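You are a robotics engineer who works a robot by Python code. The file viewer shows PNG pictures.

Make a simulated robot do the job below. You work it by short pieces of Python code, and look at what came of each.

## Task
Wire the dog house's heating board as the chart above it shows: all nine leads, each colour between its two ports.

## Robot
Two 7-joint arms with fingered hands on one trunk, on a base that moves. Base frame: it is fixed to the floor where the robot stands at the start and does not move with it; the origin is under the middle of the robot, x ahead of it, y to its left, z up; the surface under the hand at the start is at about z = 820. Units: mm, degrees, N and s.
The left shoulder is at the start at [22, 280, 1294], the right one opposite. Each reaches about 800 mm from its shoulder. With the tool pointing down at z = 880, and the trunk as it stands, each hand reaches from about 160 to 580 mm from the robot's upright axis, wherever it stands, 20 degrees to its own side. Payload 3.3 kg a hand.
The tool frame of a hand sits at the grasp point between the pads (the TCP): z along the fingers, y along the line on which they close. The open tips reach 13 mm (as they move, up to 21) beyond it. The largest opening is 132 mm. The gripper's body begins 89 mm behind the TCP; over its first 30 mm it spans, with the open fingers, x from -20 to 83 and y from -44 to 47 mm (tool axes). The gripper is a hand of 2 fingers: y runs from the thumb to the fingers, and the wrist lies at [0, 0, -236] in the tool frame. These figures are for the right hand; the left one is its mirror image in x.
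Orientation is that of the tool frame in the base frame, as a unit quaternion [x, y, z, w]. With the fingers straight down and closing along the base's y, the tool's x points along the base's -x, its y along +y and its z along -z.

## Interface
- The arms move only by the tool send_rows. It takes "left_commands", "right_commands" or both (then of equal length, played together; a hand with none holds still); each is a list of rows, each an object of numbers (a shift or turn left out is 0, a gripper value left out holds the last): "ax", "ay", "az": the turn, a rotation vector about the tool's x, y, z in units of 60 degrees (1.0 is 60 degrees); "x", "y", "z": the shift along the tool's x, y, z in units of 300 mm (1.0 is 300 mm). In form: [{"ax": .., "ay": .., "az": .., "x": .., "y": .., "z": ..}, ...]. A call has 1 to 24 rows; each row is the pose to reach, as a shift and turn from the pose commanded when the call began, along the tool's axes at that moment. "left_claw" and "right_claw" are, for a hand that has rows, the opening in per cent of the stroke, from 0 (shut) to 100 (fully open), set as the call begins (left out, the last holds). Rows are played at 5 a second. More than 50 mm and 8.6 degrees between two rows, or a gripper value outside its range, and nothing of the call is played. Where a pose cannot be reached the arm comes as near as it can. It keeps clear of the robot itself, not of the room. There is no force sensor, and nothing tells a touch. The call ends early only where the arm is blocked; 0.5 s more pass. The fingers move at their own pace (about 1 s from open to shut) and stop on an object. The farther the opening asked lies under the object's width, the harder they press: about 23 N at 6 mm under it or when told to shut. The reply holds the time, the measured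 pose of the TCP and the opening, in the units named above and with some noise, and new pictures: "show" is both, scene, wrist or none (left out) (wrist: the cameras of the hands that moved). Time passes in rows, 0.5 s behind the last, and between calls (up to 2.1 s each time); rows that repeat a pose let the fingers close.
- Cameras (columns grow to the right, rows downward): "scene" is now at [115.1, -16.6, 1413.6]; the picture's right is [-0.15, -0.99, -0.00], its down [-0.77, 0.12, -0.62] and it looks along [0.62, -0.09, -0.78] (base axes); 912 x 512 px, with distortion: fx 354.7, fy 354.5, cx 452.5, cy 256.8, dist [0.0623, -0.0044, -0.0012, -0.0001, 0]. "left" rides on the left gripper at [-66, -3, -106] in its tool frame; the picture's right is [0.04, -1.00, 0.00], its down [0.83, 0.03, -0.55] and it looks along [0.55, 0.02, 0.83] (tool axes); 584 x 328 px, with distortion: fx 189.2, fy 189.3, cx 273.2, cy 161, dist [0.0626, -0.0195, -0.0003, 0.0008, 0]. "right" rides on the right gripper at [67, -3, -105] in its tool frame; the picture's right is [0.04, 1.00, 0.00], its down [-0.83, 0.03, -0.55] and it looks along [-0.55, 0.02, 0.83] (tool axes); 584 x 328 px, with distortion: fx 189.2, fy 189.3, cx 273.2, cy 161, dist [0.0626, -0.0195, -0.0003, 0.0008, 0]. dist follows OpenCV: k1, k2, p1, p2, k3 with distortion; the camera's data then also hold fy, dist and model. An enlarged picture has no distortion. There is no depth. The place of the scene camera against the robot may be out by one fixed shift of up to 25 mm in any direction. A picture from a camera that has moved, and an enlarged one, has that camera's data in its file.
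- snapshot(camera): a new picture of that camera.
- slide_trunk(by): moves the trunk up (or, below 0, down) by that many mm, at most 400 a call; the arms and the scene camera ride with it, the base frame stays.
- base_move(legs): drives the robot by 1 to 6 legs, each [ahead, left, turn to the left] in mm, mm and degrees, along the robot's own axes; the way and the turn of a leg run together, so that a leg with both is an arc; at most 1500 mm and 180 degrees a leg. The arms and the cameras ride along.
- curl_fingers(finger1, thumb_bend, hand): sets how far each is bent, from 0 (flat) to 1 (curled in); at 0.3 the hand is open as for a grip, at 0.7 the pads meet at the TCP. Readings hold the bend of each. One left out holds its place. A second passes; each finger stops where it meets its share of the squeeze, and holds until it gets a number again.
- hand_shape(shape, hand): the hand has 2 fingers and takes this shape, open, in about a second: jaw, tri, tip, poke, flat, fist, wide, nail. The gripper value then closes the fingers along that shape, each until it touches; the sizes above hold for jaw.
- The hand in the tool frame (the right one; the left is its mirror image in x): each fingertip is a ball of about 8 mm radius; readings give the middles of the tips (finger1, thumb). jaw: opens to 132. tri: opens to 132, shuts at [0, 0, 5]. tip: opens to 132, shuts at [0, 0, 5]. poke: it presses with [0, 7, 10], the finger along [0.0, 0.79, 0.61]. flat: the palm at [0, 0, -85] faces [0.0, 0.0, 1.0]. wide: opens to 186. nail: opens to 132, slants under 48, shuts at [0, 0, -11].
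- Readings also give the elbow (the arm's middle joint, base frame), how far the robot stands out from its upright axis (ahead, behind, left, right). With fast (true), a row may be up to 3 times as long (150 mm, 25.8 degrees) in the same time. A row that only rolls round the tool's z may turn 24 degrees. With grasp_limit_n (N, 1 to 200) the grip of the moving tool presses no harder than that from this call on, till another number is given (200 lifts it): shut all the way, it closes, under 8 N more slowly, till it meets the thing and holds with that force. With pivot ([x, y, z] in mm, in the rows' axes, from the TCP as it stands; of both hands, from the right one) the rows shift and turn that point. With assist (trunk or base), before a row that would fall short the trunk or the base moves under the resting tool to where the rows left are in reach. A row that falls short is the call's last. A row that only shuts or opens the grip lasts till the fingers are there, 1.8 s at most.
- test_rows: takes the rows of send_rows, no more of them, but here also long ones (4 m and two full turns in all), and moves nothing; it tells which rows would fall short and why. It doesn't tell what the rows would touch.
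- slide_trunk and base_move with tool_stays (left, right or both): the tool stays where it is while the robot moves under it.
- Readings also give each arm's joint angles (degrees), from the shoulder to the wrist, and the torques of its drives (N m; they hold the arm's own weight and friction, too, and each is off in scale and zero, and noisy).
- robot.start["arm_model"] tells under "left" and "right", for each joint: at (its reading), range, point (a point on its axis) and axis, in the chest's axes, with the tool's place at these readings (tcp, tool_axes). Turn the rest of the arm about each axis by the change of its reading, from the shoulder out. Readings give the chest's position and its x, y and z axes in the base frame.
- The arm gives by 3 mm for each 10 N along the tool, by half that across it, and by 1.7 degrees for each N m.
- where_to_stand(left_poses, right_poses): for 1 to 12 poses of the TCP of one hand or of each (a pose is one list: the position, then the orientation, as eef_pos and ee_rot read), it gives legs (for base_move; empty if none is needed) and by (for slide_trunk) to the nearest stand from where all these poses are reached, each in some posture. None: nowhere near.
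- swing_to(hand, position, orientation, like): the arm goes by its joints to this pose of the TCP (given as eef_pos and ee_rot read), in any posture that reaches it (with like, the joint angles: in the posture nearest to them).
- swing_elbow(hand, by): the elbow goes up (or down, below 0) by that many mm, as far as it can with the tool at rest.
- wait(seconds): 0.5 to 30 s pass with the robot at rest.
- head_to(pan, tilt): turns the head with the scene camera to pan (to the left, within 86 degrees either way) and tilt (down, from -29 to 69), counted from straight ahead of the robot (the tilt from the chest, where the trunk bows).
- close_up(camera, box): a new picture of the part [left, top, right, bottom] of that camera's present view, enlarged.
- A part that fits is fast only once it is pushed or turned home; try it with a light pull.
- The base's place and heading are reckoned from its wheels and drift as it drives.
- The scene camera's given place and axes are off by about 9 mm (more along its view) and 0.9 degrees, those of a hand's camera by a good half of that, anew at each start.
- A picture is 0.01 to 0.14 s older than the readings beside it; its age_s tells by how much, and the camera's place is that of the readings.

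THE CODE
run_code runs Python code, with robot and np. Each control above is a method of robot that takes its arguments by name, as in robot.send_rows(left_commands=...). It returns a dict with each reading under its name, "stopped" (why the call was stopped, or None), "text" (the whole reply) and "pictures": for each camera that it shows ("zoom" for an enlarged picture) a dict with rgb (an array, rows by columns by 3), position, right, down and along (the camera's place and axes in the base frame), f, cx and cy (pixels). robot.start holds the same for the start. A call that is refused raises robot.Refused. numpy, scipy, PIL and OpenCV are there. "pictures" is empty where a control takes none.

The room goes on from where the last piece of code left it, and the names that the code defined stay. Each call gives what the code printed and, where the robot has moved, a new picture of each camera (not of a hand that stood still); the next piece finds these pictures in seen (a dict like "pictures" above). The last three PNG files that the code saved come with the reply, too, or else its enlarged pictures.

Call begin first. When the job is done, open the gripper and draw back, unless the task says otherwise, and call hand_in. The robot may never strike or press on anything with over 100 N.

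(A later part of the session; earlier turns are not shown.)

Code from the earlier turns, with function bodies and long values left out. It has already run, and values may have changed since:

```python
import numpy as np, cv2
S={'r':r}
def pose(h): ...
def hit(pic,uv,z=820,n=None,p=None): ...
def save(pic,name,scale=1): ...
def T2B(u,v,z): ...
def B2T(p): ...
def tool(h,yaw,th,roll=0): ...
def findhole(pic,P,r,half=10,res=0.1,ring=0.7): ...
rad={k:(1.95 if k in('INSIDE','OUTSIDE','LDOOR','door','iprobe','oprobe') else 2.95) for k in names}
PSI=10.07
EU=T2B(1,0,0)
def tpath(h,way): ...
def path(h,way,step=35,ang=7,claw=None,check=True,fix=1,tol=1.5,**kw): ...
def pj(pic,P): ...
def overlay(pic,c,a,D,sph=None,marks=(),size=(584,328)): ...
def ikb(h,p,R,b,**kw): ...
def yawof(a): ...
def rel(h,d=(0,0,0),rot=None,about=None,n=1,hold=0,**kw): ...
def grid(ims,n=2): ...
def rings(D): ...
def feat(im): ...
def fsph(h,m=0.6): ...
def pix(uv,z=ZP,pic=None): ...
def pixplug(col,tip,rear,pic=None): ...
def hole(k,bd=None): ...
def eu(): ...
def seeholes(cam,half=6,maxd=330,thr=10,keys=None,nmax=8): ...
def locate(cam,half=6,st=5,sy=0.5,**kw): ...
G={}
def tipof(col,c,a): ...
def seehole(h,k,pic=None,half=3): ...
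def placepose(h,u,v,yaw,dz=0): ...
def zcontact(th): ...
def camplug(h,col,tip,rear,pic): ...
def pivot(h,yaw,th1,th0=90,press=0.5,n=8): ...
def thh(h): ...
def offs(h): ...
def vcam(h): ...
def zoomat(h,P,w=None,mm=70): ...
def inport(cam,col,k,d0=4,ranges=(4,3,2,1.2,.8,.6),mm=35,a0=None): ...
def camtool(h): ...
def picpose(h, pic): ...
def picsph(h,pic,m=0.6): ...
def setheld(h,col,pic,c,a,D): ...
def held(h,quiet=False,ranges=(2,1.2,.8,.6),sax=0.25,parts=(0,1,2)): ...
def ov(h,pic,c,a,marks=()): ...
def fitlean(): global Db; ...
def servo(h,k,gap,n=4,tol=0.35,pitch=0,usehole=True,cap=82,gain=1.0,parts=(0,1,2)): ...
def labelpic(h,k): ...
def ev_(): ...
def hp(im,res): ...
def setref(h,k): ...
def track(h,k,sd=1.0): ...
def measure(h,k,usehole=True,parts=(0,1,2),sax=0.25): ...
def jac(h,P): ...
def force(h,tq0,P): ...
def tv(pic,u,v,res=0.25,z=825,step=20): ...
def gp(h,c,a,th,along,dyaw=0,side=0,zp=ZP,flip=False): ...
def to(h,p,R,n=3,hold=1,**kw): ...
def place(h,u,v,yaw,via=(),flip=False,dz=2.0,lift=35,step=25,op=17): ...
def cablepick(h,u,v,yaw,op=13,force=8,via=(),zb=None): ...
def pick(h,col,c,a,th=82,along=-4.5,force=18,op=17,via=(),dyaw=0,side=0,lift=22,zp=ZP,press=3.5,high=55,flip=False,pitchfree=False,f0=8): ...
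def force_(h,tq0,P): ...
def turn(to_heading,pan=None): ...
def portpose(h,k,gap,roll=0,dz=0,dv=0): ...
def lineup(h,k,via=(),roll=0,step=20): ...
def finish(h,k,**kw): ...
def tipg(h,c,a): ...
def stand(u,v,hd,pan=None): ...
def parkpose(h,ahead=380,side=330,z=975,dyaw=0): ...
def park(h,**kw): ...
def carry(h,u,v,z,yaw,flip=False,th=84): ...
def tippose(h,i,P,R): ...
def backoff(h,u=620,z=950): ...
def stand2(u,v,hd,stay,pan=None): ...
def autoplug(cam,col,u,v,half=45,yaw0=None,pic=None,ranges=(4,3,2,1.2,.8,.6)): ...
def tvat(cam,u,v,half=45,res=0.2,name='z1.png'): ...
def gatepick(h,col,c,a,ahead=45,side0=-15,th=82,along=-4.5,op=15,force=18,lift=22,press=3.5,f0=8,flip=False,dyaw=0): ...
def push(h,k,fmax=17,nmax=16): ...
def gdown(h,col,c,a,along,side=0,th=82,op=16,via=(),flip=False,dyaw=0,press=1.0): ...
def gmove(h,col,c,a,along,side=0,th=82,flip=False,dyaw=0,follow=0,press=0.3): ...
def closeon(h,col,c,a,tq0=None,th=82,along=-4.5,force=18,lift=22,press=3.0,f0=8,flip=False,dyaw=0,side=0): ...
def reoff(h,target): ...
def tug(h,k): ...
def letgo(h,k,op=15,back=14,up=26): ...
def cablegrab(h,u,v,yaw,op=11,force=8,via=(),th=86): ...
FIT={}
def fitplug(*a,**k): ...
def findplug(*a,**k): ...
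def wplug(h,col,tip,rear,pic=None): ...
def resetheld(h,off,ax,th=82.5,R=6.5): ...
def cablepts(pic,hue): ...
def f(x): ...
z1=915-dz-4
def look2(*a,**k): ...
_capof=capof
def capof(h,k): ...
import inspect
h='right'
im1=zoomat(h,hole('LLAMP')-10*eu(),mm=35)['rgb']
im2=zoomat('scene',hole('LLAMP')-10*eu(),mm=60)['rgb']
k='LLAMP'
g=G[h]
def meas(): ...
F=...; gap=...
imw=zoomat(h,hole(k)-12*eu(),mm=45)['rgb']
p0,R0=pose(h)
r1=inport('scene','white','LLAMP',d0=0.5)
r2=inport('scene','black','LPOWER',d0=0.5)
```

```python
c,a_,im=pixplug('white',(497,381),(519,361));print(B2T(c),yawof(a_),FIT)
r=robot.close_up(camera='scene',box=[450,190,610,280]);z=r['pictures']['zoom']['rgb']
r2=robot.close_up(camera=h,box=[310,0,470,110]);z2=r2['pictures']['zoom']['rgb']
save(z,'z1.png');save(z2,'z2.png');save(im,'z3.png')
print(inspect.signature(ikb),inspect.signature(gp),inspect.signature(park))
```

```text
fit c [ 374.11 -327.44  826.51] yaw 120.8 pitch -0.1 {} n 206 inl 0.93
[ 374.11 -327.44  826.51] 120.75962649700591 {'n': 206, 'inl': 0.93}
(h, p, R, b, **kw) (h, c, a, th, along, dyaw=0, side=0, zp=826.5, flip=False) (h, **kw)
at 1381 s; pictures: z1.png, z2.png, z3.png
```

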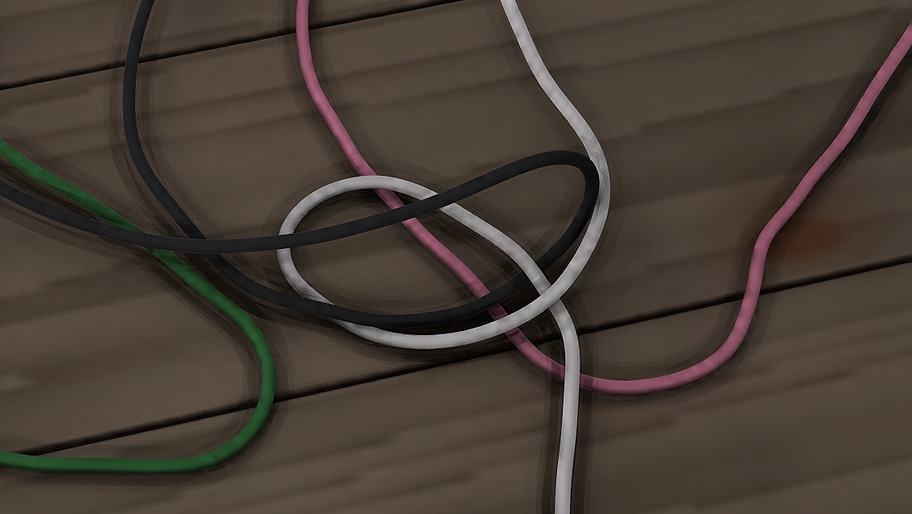

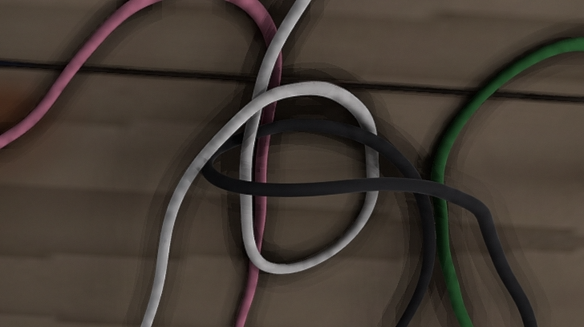

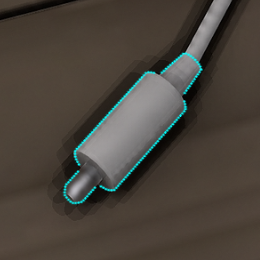

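```python
p,R=gp(h,c,a_,82,-4.5)
for b in [(143,-191,14),(120,-191,14),(100,-170,10),(90,-150,5),(110,-150,14),(120,-150,14),(120,-120,14),(100,-120,5)]:
    print(b,ikb(h,p,R,b),ikb(h,p+[0,0,55],R,b))
print(S['r']['right_joint angles'] if 'right_joint angles' in S['r'] else S['r'].keys())
```

```text
(143, -191, 14) (np.float64(0.0), np.float64(0.0), array([  95.76,   29.38, -119.82,  143.94,  -61.23,  -20.03,    0.01]), array([ 518.25, -510.14, 1190.8 ])) (np.float64(19.5), np.float64(0.0), array([ 127.86,   12.82, -147.  ,  144.  ,  -25.51,   -6.44,   -0.72]), array([ 481.51, -444.92, 1336.27]))
(120, -191, 14) (np.float64(0.0), np.float64(4.0), array([  95.2 ,   33.36, -117.22,  139.64,  -62.37,  -16.12,   -6.8 ]), array([ 490.92, -529.32, 1188.78])) (np.float64(4.5), np.float64(0.0), array([ 128.6 ,   16.9 , -147.  ,  144.  ,  -27.77,   -6.34,   -3.46]), array([ 458.08, -465.97, 1336.9 ]))
(100, -170, 10) (np.float64(0.0), np.float64(11.0), array([  95.25,   36.61, -115.27,  133.05,  -62.91,  -10.77,  -19.21]), array([ 440.78, -548.55, 1189.4 ])) (np.float64(0.0), np.float64(5.0), array([ 108.1 ,   36.87, -115.29,  139.02,  -62.28,   -0.8 ,  -12.55]), array([ 433.33, -550.93, 1244.51]))
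(90, -150, 5) (np.float64(0.0), np.float64(18.0), array([  95.83,   35.72, -114.68,  126.43,  -62.68,   -6.31,  -28.98]), array([ 398.5 , -552.65, 1192.33])) (np.float64(0.0), np.float64(12.0), array([ 107.69,   36.21, -114.82,  131.99,  -62.77,    2.9 ,  -23.01]), array([ 390.73, -555.38, 1243.49]))
(110, -150, 14) (np.float64(0.0), np.float64(3.0), array([  94.8 ,   45.23, -117.27,  140.97,  -63.78,  -15.47,  -17.05]), array([ 459.61, -544.86, 1185.12])) (np.float64(9.5), np.float64(0.0), array([ 127.29,   31.87, -147.  ,  144.  ,  -36.99,   -4.14,  -14.26]), array([ 446.25, -498.23, 1315.3 ]))
(120, -150, 14) (np.float64(0.0), np.float64(1.0), array([  94.97,   44.16, -118.44,  143.04,  -63.38,  -17.18,  -14.5 ]), array([ 471.89, -540.2 , 1185.48])) (np.float64(16.6), np.float64(0.0), array([ 126.65,   30.88, -147.  ,  144.  ,  -36.38,   -4.1 ,  -13.63]), array([ 458.52, -493.09, 1314.18]))
(120, -120, 14) (np.float64(0.3), np.float64(0.0), array([ 108.03,   46.07, -138.72,  144.  ,  -49.4 ,  -18.04,  -23.02]), array([ 461.11, -524.87, 1226.19])) (np.float64(21.7), np.float64(0.0), array([ 126.52,   42.11, -147.  ,  144.  ,  -43.17,   -2.49,  -21.85]), array([ 444.96, -515.39, 1295.74]))
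(100, -120, 5) (np.float64(0.0), np.float64(14.0), array([  95.57,   42.65, -115.07,  130.19,  -63.75,   -7.69,  -32.42]), array([ 391.16, -553.45, 1189.69])) (np.float64(0.0), np.float64(8.0), array([ 108.47,   43.05, -116.04,  135.99,  -64.05,    2.  ,  -26.19]), array([ 383.37, -555.8 , 1240.52]))
[141.9, 67.7, -132.2, 109.3, -84.2, 11.8, 50.0]
at 1381 s; pictures: none, as the robot has not moved
```

```python
stand(95,-165,6,pan=-25)
locate('scene',half=9)
c,a_,im=findplug('white',374,-327,121);print(B2T(c),yawof(a_))
via=[carry(h,500,-450,950,50,th=82),carry(h,420,-370,910,100,th=82)]
p,R=gp(h,c,a_,82,-4.5)
print(tpath(h,via+[(p+[0,0,55],R),(p,R)]))
```

```text
base [  92.8 -163.1    5.7] None
board [ 1.86  2.64 -0.91] yaw 0.23 {'heat': 0.05, 'warmer': 0.07, 'lamp': 0.13}
fit c [ 375.02 -326.75  826.5 ] yaw 121.0 pitch -0.1 {} n 199 inl 0.93
[ 375.02 -326.75  826.5 ] 120.97545061690548
(True, 'every row is in reach\nright fingertips at the last pose, as now bent (base frame): [[416.0, -272.0, 827.0], [443.0, -247.0, 827.0]]')
at 1383 s; pictures: scene, right, left, 3538_zoom.png, 3539_zoom.png, 3541_zoom.png
```

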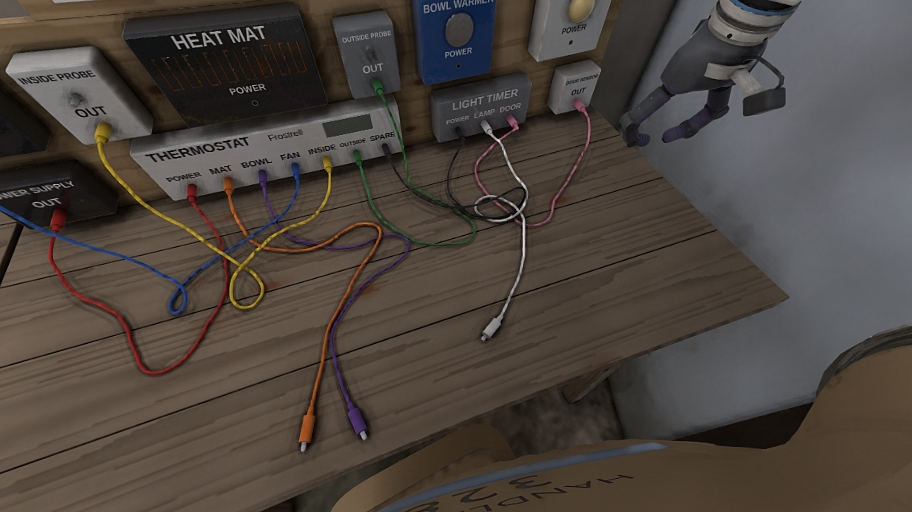

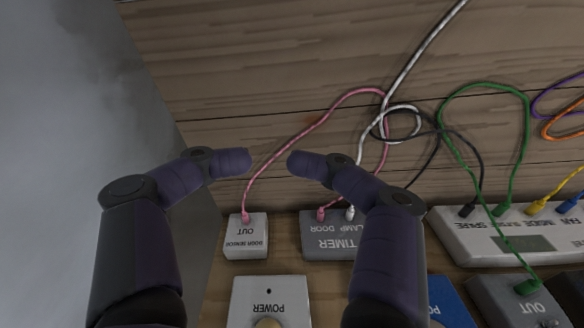

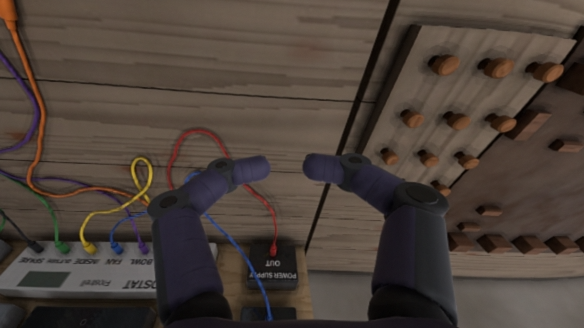

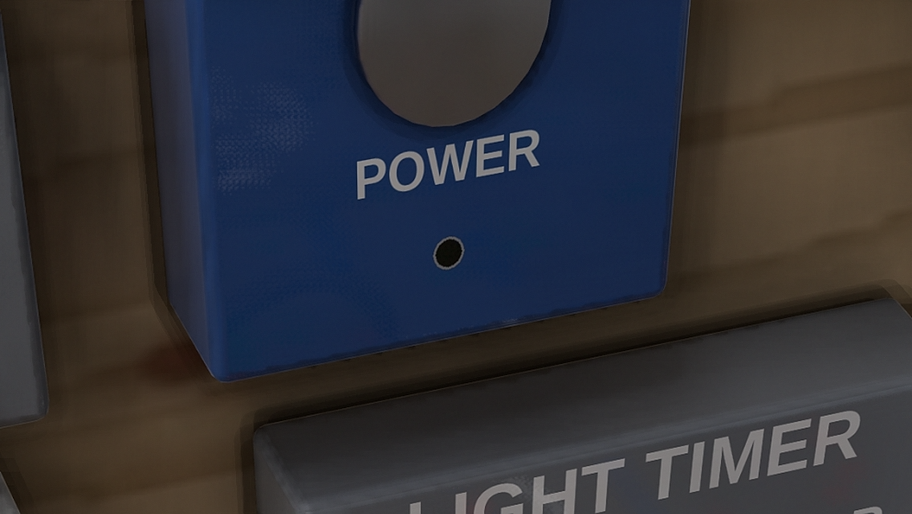

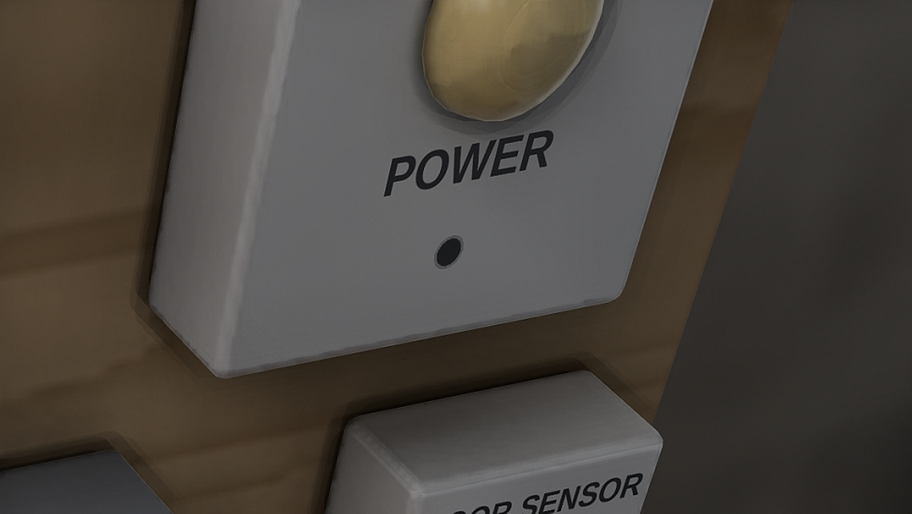

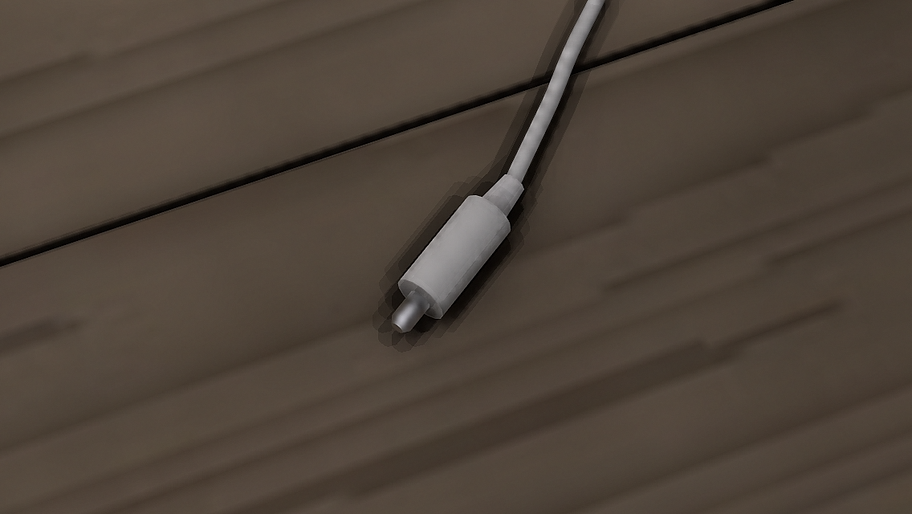

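```python
ims=pick(h,'white',c,a_,via=via,op=17,along=-4.5,high=55,lift=22);save(grid(ims),'z1.png')
```

```text
fit c [ 373.78 -327.92  826.52] yaw 120.9 pitch 0.1 {} n 173 inl 0.94
down: err [ 0.74 -0.09 -1.59] F [ 1.5  -0.69 -7.06]
fit c [ 374.44 -325.69  826.51] yaw 121.6 pitch 0.3 {'R': 6.6, 'r1': 3.98, 'r2': 3.06} n 116 inl 0.94
closed: off 1.1 ax 4.4 w 12.7
  held: off 2.9 ax 4.6 y 0.3 th 83.3 yawrel 1.2 w 8.8
at 1394 s; pictures: scene, right, z1.png
```

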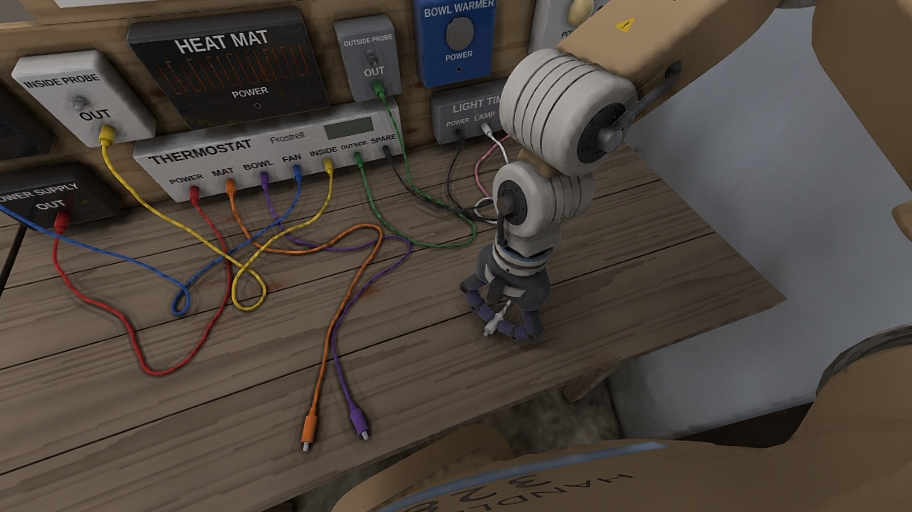

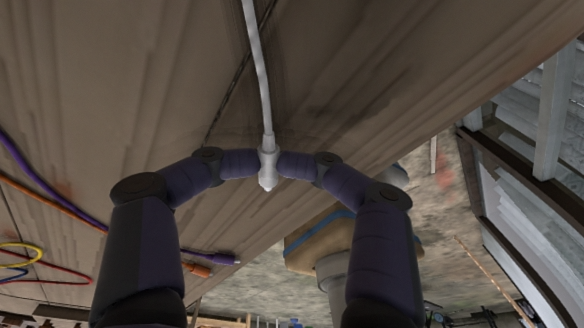

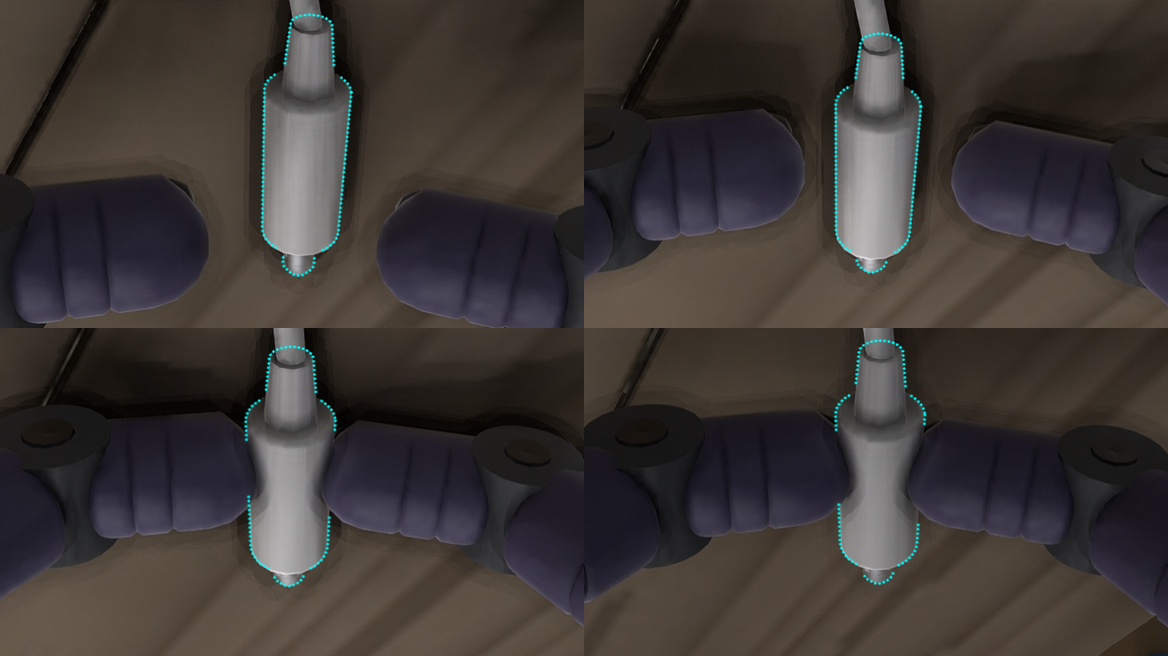

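```python
path(h,[carry(h,440,-370,905,100),carry(h,500,-440,960,55),carry(h,560,-520,995,10)],step=25,ang=8,fix=0)
c,a,pic=held(h)
stand2(141,-210,22,'right',pan=-40)
locate('scene',half=9)
c,a,pic=held(h)
```

```text
held: off 3.1 ax 4.4 y 0.3 th 87.2 yawrel 0.7 w 8.5
base [ 138.2 -208.6   18.6] None
board [ 2.11  1.3  -1.22] yaw 0.17 {'heat': 0.2, 'warmer': 0.58, 'lamp': 0.43}
  held: off 3.7 ax 4.3 y 0.3 th 87.7 yawrel -0.0 w 7.0
at 1403 s; pictures: scene, right, left, 3564_zoom.png, 3565_zoom.png, 3566_zoom.png
```

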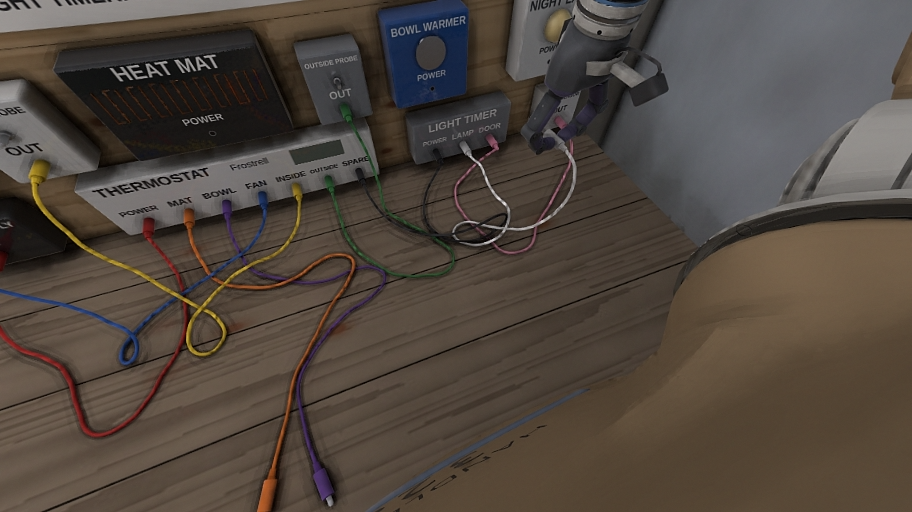

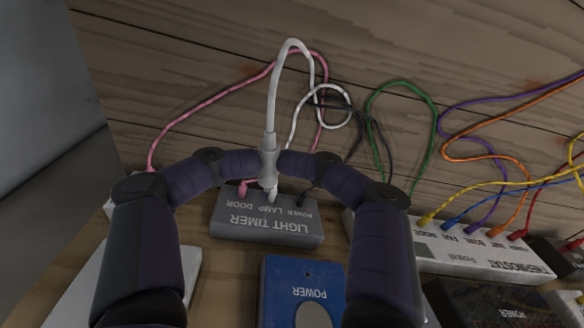

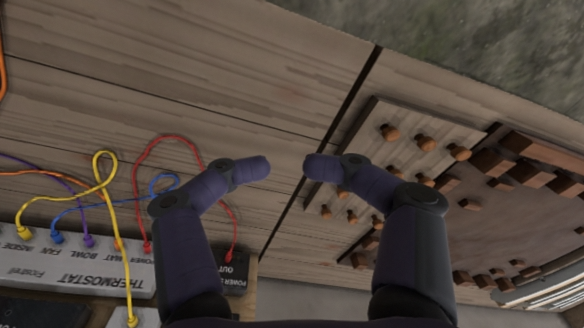

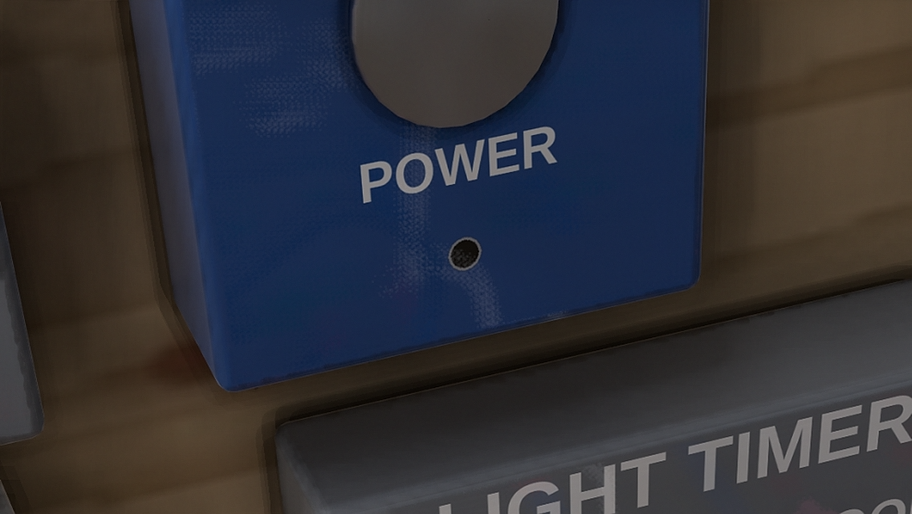

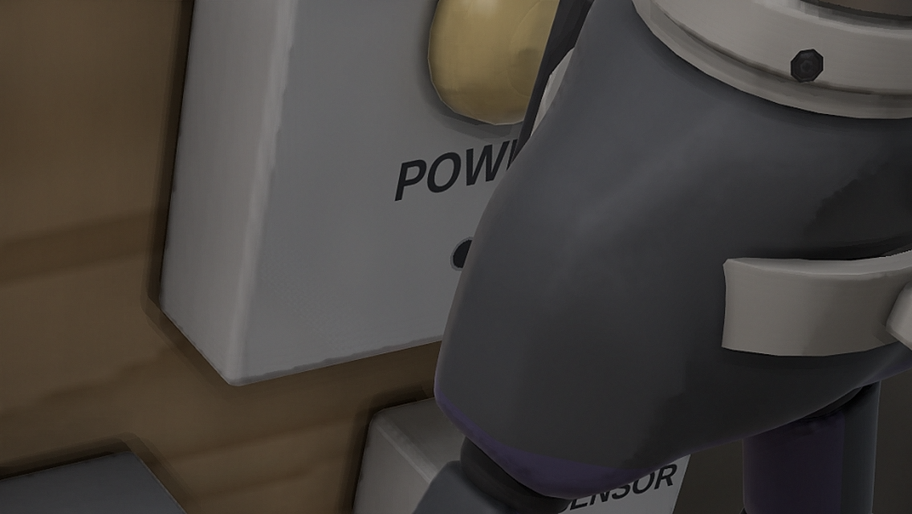

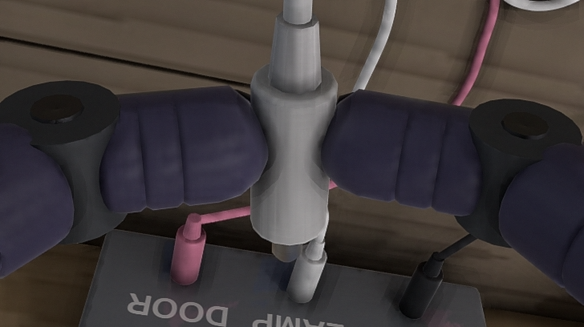

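```python
print(capof(h,'lamp'),capof(h,'warmer'),capof(h,'heat'),capof(h,'LLAMP'))
p,R=portpose(h,'lamp',32,0);p2,_=portpose(h,'lamp',-17,0)
print(B2T(p),B2T(p2),tpath(h,[(p,R),(p2,R)]))
```

```text
82.62262634581852 82.62262634581852 83.62262634581852 81.87149960118177
[ 707.7  -630.56  973.64] [ 756.7  -630.42  973.64] (True, 'every row is in reach\nright fingertips at the last pose, as now bent (base frame): [[852.0, -477.0, 983.0], [856.0, -500.0, 985.0]]')
at 1403 s; pictures: scene
```

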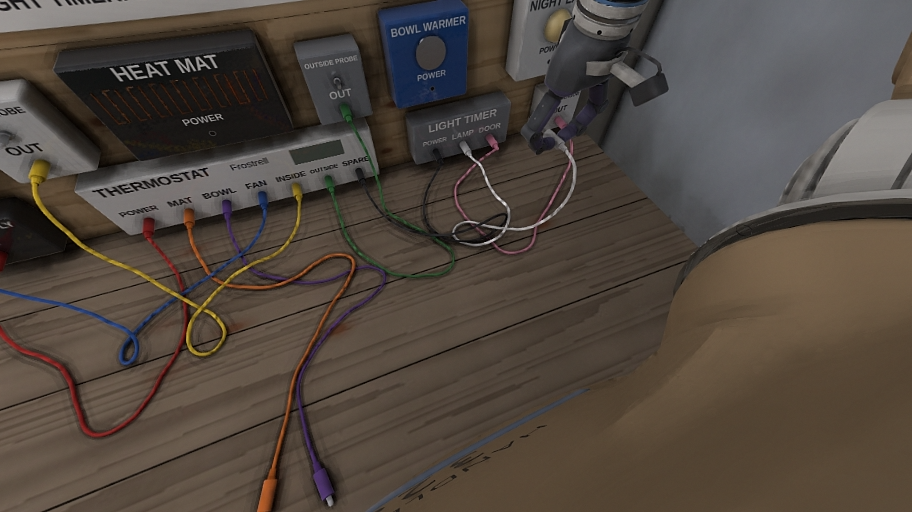

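```python
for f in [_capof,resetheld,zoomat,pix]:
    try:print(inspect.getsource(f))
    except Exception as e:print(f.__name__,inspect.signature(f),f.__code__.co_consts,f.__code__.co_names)
path(h,[carry(h,590,-590,985,0,th=82)],step=20,fix=0)
c,a,pic=held(h)
z1=zoomat('scene',hole('lamp')+[0,0,50],mm=90);z2=zoomat('scene',hole('warmer')+[0,0,50],mm=90)
save(z1['rgb'],'z1.png');save(z2['rgb'],'z2.png')
```

```text
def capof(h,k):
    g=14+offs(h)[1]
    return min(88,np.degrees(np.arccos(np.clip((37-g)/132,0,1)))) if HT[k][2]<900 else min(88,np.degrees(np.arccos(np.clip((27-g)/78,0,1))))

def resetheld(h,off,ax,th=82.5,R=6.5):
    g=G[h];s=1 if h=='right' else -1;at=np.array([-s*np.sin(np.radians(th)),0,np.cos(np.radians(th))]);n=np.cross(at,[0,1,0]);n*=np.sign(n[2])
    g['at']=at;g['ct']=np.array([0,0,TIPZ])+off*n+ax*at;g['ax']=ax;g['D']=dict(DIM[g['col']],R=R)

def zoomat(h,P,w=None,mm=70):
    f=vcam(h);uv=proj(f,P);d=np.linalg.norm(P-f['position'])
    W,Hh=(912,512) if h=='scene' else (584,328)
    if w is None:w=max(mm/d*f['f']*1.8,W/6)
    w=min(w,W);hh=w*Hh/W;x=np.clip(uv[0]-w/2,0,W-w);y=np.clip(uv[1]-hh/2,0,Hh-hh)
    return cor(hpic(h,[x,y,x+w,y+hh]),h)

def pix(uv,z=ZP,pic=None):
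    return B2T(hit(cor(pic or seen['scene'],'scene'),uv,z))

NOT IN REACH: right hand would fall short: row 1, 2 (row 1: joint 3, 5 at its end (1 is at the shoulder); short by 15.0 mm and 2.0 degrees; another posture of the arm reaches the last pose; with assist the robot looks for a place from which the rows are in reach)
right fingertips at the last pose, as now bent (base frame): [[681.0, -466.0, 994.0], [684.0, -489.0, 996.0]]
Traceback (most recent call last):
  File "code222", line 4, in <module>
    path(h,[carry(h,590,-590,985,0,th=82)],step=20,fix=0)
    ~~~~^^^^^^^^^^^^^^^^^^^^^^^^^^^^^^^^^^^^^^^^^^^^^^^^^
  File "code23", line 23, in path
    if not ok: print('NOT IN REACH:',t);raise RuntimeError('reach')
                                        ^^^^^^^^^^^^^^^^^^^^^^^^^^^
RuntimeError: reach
at 1403 s; pictures: scene
```

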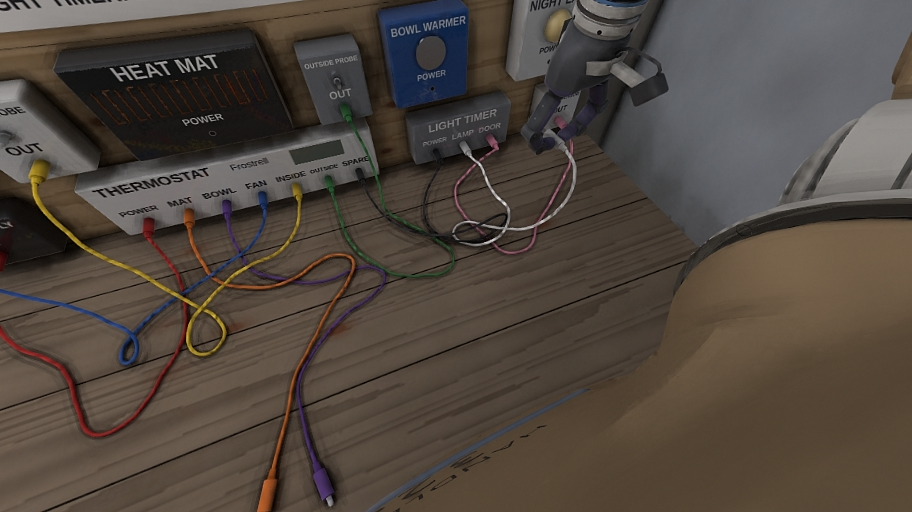

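```python
print(S['r']['right_joint angles'])
p,R=portpose(h,'lamp',70,0);print(tpath(h,[(p,R)]))
path(h,[(p,R)],step=20,ang=6,fix=0)
print(S['r']['right_joint angles'],B2T(np.array(S['r']['right_elbow'])))
c,a,pic=held(h)
z1=zoomat('scene',hole('lamp')+[0,0,50],mm=110);z2=zoomat('scene',hole('warmer')+[0,0,50],mm=90)
save(z1['rgb'],'z1.png');save(z2['rgb'],'z2.png')
```

```text
[154.3, 68.4, -137.7, 127.5, -85.1, 18.3, 59.8]
(True, 'every row is in reach\nright fingertips at the last pose, as now bent (base frame): [[766.0, -492.0, 983.0], [770.0, -515.0, 985.0]]')
[146.0, 66.5, -147.4, 87.3, -78.8, 15.4, 31.9] [ 429.78 -685.41 1283.6 ]
  held: off 4.5 ax 4.4 y 0.0 th 88.7 yawrel -0.3 w 6.6
at 1407 s; pictures: scene, right, z1.png, z2.png
```

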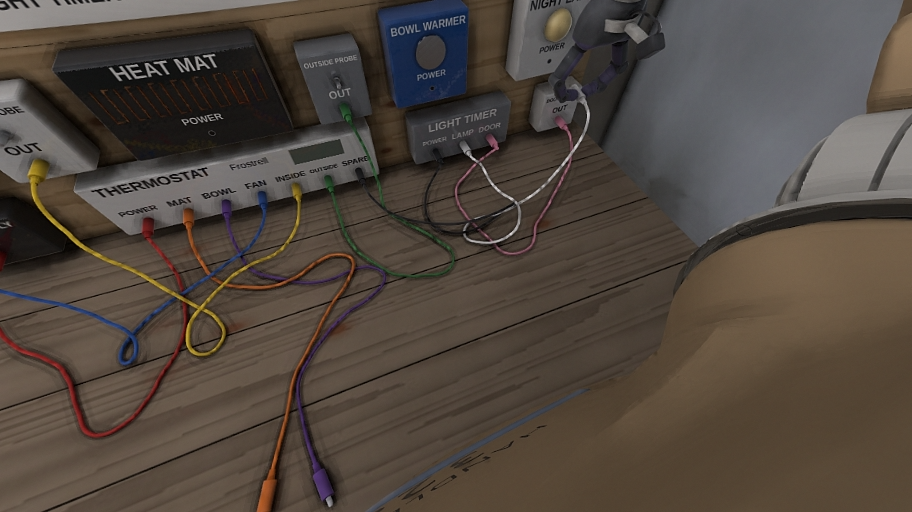

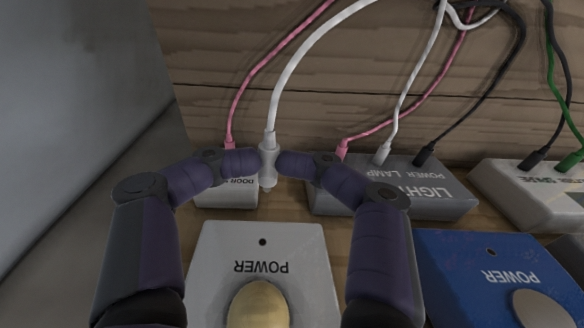

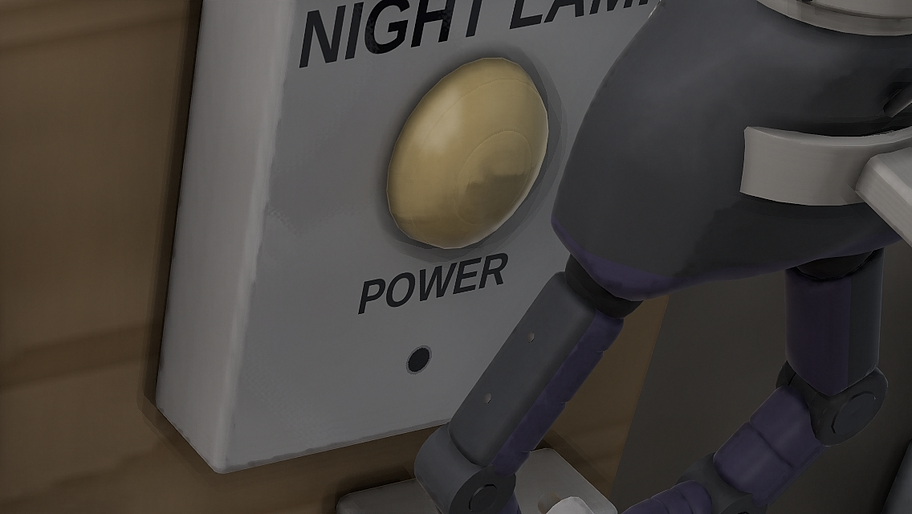

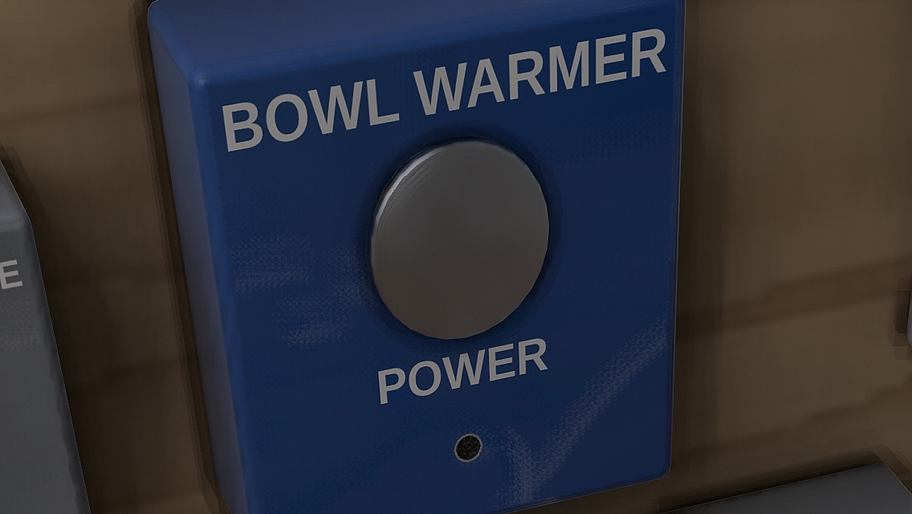

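```python
def capof(h,k):return _capof(h,k)+(1.0 if k in('lamp','warmer') else 0)
ims,ok=lineup(h,'lamp',roll=0,step=15)
print(ok);save(grid(ims),'z1.png')
```

```text
held: off 4.7 ax 4.3 y -0.0 th 89.3 yawrel -0.6 w 6.5
no holes
  gap 31.0 dv 1.63 dz 0.58 | yaw -0.4 pitch 5.0 |  | off 4.7 ax 4.3 th 89.4 hand 84.3 w 6.5 | tq [13.49, -5.89, 3.43, -2.55, 0.11, -0.06]
  gap 15.0 dv -0.99 dz -1.34 | yaw -0.4 pitch 5.5 |  | off 4.9 ax 4.3 th 89.9 hand 84.3 w 6.4 | tq [14.56, -5.25, 3.26, -2.6, 0.21, -0.15]
no holes
no hole for ref
False
at 1410 s; pictures: scene, right, z1.png
```

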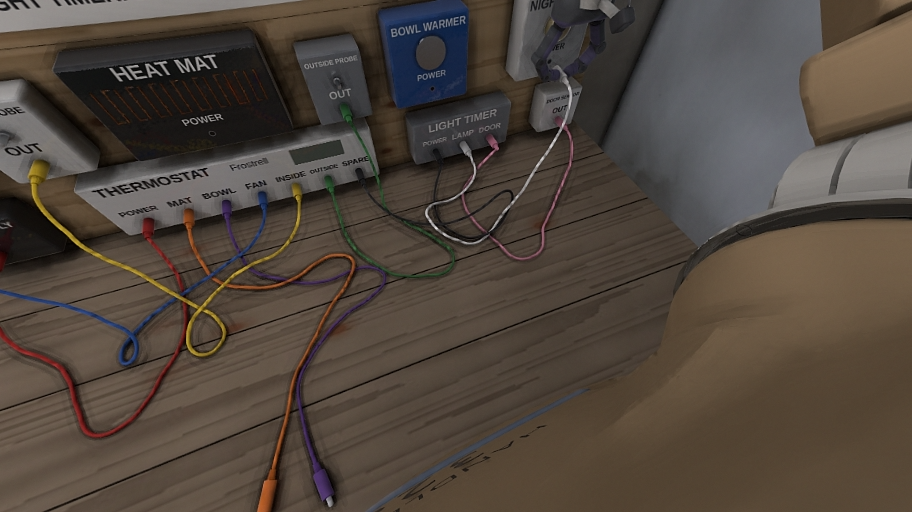

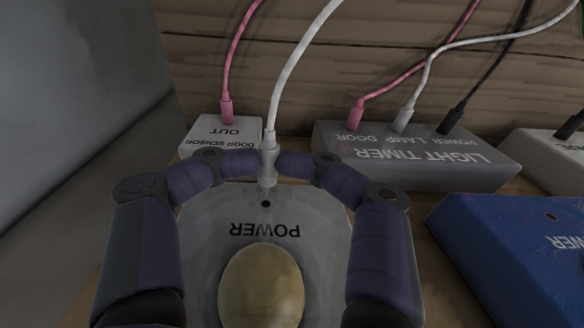

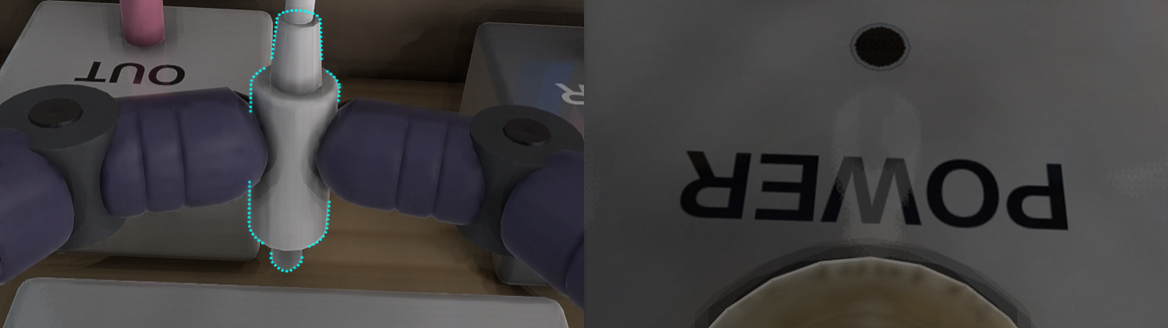

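```python
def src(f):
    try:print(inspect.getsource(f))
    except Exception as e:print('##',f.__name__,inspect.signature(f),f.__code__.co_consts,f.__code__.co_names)
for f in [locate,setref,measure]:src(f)
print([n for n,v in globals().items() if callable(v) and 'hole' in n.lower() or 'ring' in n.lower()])
```

```text
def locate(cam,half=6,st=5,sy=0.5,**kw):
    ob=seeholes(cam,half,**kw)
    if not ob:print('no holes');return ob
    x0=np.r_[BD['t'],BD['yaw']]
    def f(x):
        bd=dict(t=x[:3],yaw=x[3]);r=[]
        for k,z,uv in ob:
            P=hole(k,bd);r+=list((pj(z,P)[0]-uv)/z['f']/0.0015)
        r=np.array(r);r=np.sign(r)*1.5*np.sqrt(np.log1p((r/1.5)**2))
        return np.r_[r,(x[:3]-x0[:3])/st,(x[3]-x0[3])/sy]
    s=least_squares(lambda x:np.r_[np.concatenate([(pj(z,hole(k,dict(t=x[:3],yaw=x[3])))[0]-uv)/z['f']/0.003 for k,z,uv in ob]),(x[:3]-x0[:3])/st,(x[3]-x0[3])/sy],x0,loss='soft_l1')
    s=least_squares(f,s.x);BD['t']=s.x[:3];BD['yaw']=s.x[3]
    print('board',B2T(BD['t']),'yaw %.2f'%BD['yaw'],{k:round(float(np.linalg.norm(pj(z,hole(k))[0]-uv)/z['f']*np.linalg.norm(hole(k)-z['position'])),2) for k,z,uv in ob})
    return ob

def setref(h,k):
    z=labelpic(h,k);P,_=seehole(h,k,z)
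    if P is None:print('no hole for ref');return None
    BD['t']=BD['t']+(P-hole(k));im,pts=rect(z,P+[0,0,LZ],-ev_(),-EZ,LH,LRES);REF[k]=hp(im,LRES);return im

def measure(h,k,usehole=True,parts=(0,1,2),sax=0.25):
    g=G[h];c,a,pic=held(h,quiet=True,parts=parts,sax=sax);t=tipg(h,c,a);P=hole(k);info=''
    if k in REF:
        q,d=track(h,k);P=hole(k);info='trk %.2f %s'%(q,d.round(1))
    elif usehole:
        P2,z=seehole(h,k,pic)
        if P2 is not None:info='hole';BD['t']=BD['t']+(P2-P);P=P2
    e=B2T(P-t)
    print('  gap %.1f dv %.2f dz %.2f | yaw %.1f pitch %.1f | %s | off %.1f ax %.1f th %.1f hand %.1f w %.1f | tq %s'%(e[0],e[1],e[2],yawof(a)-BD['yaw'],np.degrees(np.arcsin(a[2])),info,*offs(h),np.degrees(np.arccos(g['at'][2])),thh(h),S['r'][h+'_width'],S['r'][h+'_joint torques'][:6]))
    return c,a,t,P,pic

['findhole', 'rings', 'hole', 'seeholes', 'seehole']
at 1410 s; pictures: none, as the robot has not moved
```

```python
k='lamp';print(rad)
z=zoomat(h,hole(k),mm=35);o=[]
for r in [2.6,2.9,3.2,3.5,3.8]:
    uv,s,im,ij=findhole(z,hole(k),r,6);print(r,uv,s,B2T(hit(z,uv,n=eu(),p=hole(k))-hole(k)))
save(grid([z['rgb'],cv2.resize(im,(328,328))]) if False else z['rgb'],'z1.png');save(cv2.resize(im,None,fx=2,fy=2),'z2.png')
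```

```text
{'supply': 2.95, 'TPOWER': 2.95, 'MAT': 2.95, 'BOWL': 2.95, 'FAN': 2.95, 'INSIDE': 1.95, 'OUTSIDE': 1.95, 'SPARE': 2.95, 'LPOWER': 2.95, 'LLAMP': 2.95, 'LDOOR': 1.95, 'door': 1.95, 'vent': 2.95, 'iprobe': 1.95, 'heat': 2.95, 'oprobe': 1.95, 'warmer': 2.95, 'lamp': 2.95}
2.6 [300.01 155.38] -3.7076763444026195 [-0.01  2.2  -0.46]
2.9 [295.29 155.35] -1.9510299414790717 [-0.    1.6  -0.44]
3.2 [290.37 156.18] 35.32114646243055 [-0.    0.98 -0.28]
3.5 [290.3  155.98] 41.78075251809636 [-0.    0.97 -0.31]
3.8 [290.31 155.68] 35.658607799766884 [-0.    0.97 -0.36]
at 1410 s; pictures: z1.png, z2.png
```

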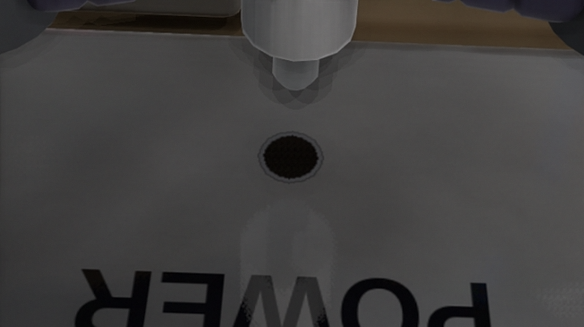

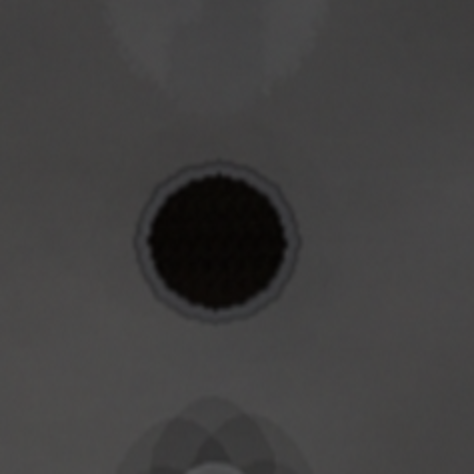

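```python
rad['lamp']=3.4
cap=capof(h,k);print(cap)
locate(h,st=1.5,sy=.3);im=setref(h,k)
im2=servo(h,k,2.5,n=3,gain=.8,tol=.5,cap=cap);save(grid([im,im2]),'z1.png')
```

```text
84.57843732474504
board [ 2.04  2.25 -1.31] yaw 0.15 {'lamp': 0.02}
  gap 14.8 dv -0.00 dz -1.39 | yaw -0.4 pitch 5.4 | trk 1.00 [ 0.  0. -0.] | off 4.9 ax 4.3 th 89.8 hand 84.3 w 6.4 | tq [14.56, -5.25, 3.26, -2.6, 0.21, -0.15]
  gap 2.5 dv -0.02 dz -0.22 | yaw -0.5 pitch 5.6 | trk 0.94 [-0.3 -0.8 -0.1] | off 4.9 ax 4.2 th 90.0 hand 84.3 w 6.4 | tq [15.03, -4.98, 2.92, -3.05, 0.25, -0.13]
at 1411 s; pictures: scene, right, z1.png
```

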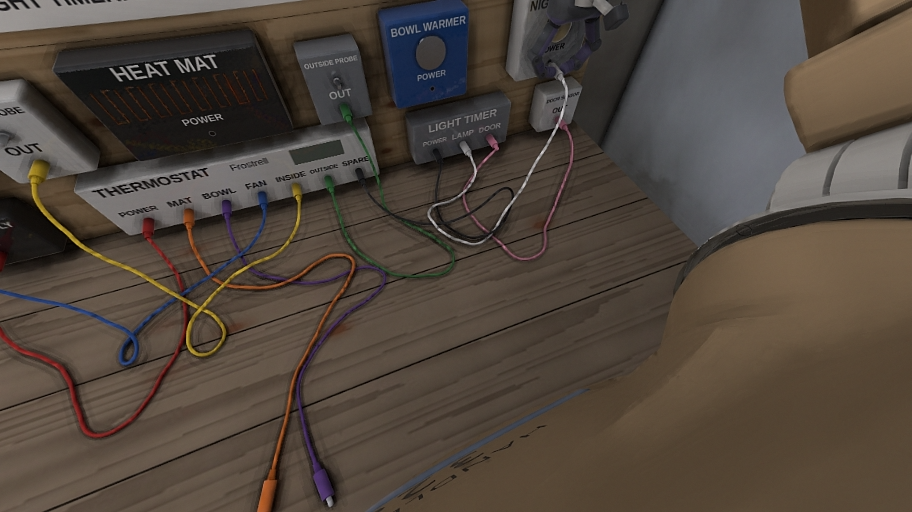

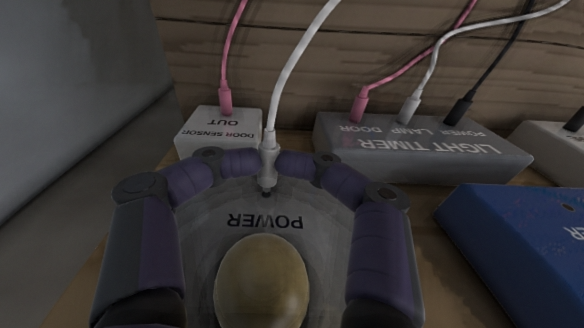

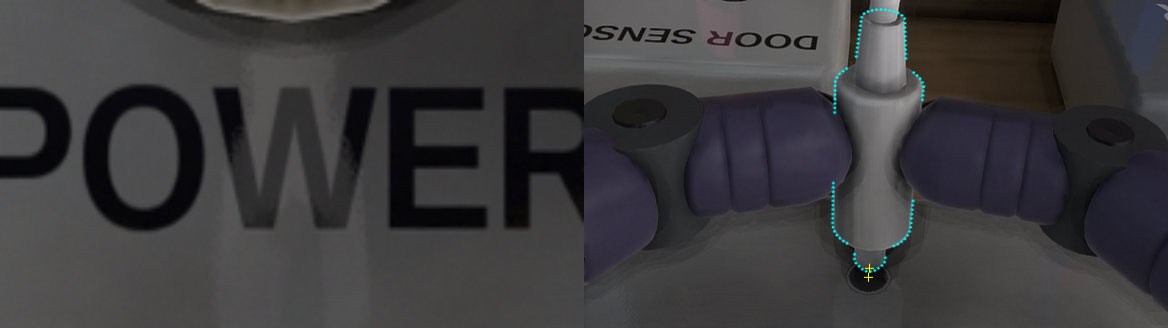

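```python
c,a,t,P,pic=measure(h,k)
z=zoomat('scene',t,mm=25,w=110)
im=overlay(z,c,a,G[h]['D'],fsph(h))
uv=pj(z,P)[0];uvt=pj(z,t)[0];print(uv,uvt,z['rgb'].shape)
im0=z['rgb'].copy();im0=np.clip(im0.astype(float)*1.8,0,255).astype(np.uint8)
for q,colr in[(uv,(255,255,0)),(uvt,(0,255,255))]:cv2.drawMarker(im0,(int(q[0]),int(q[1])),colr,cv2.MARKER_CROSS,10,1)
save(im0,'z1.png');save(im,'z2.png')
```

```text
gap 2.5 dv -0.04 dz -0.21 | yaw -0.5 pitch 5.6 | trk 0.95 [ 0. -0.  0.] | off 4.9 ax 4.2 th 90.1 hand 84.3 w 6.4 | tq [15.03, -4.98, 2.92, -3.05, 0.25, -0.13]
[448.08 251.26] [454.43 256.32] (514, 912, 3)
at 1411 s; pictures: z1.png, z2.png
```

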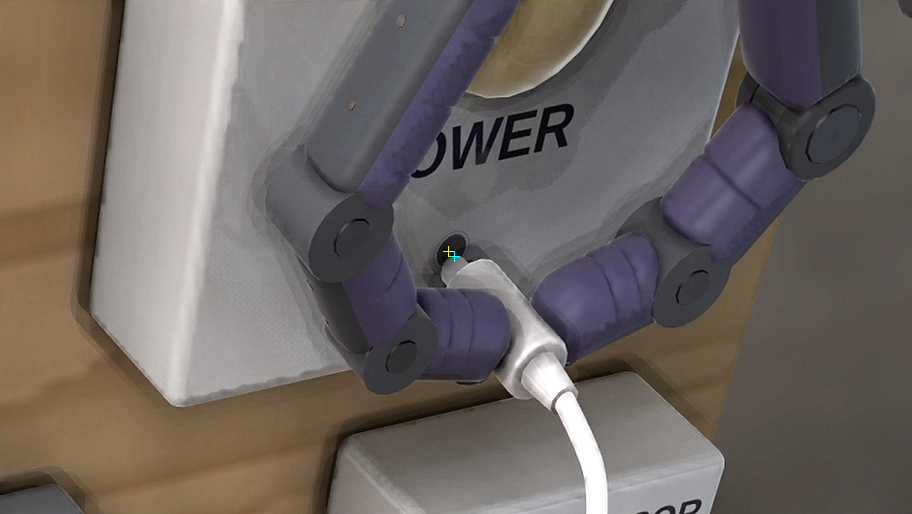

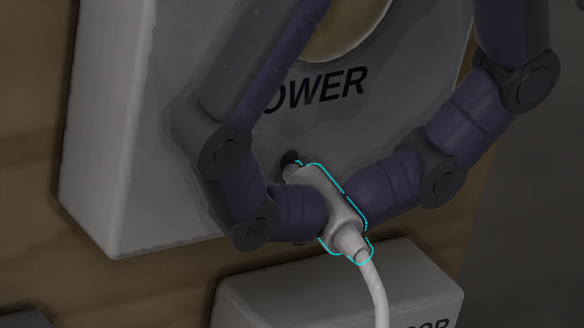

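```python
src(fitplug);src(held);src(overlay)
big=cv2.resize(im0[200:340,390:560],None,fx=5,fy=5,interpolation=cv2.INTER_CUBIC);save(big,'z1.png')
```

```text
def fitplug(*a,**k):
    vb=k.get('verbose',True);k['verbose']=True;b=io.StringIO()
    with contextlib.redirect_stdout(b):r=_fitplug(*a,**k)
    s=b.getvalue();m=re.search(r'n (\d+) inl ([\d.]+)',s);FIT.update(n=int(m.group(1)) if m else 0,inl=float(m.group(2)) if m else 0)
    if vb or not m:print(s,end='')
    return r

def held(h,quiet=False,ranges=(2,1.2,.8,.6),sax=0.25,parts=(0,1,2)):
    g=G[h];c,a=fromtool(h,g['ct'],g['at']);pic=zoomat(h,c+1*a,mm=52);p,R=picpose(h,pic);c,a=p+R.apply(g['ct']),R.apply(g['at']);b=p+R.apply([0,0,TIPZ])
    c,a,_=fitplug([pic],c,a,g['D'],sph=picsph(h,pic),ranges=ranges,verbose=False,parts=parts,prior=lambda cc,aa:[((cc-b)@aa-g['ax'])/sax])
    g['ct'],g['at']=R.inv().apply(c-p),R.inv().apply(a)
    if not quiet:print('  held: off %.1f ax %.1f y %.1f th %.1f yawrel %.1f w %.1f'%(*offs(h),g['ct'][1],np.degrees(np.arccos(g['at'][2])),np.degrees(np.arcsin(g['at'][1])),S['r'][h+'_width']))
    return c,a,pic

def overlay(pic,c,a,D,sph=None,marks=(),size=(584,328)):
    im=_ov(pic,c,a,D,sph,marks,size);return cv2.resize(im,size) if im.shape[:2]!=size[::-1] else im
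at 1411 s; pictures: z1.png
```

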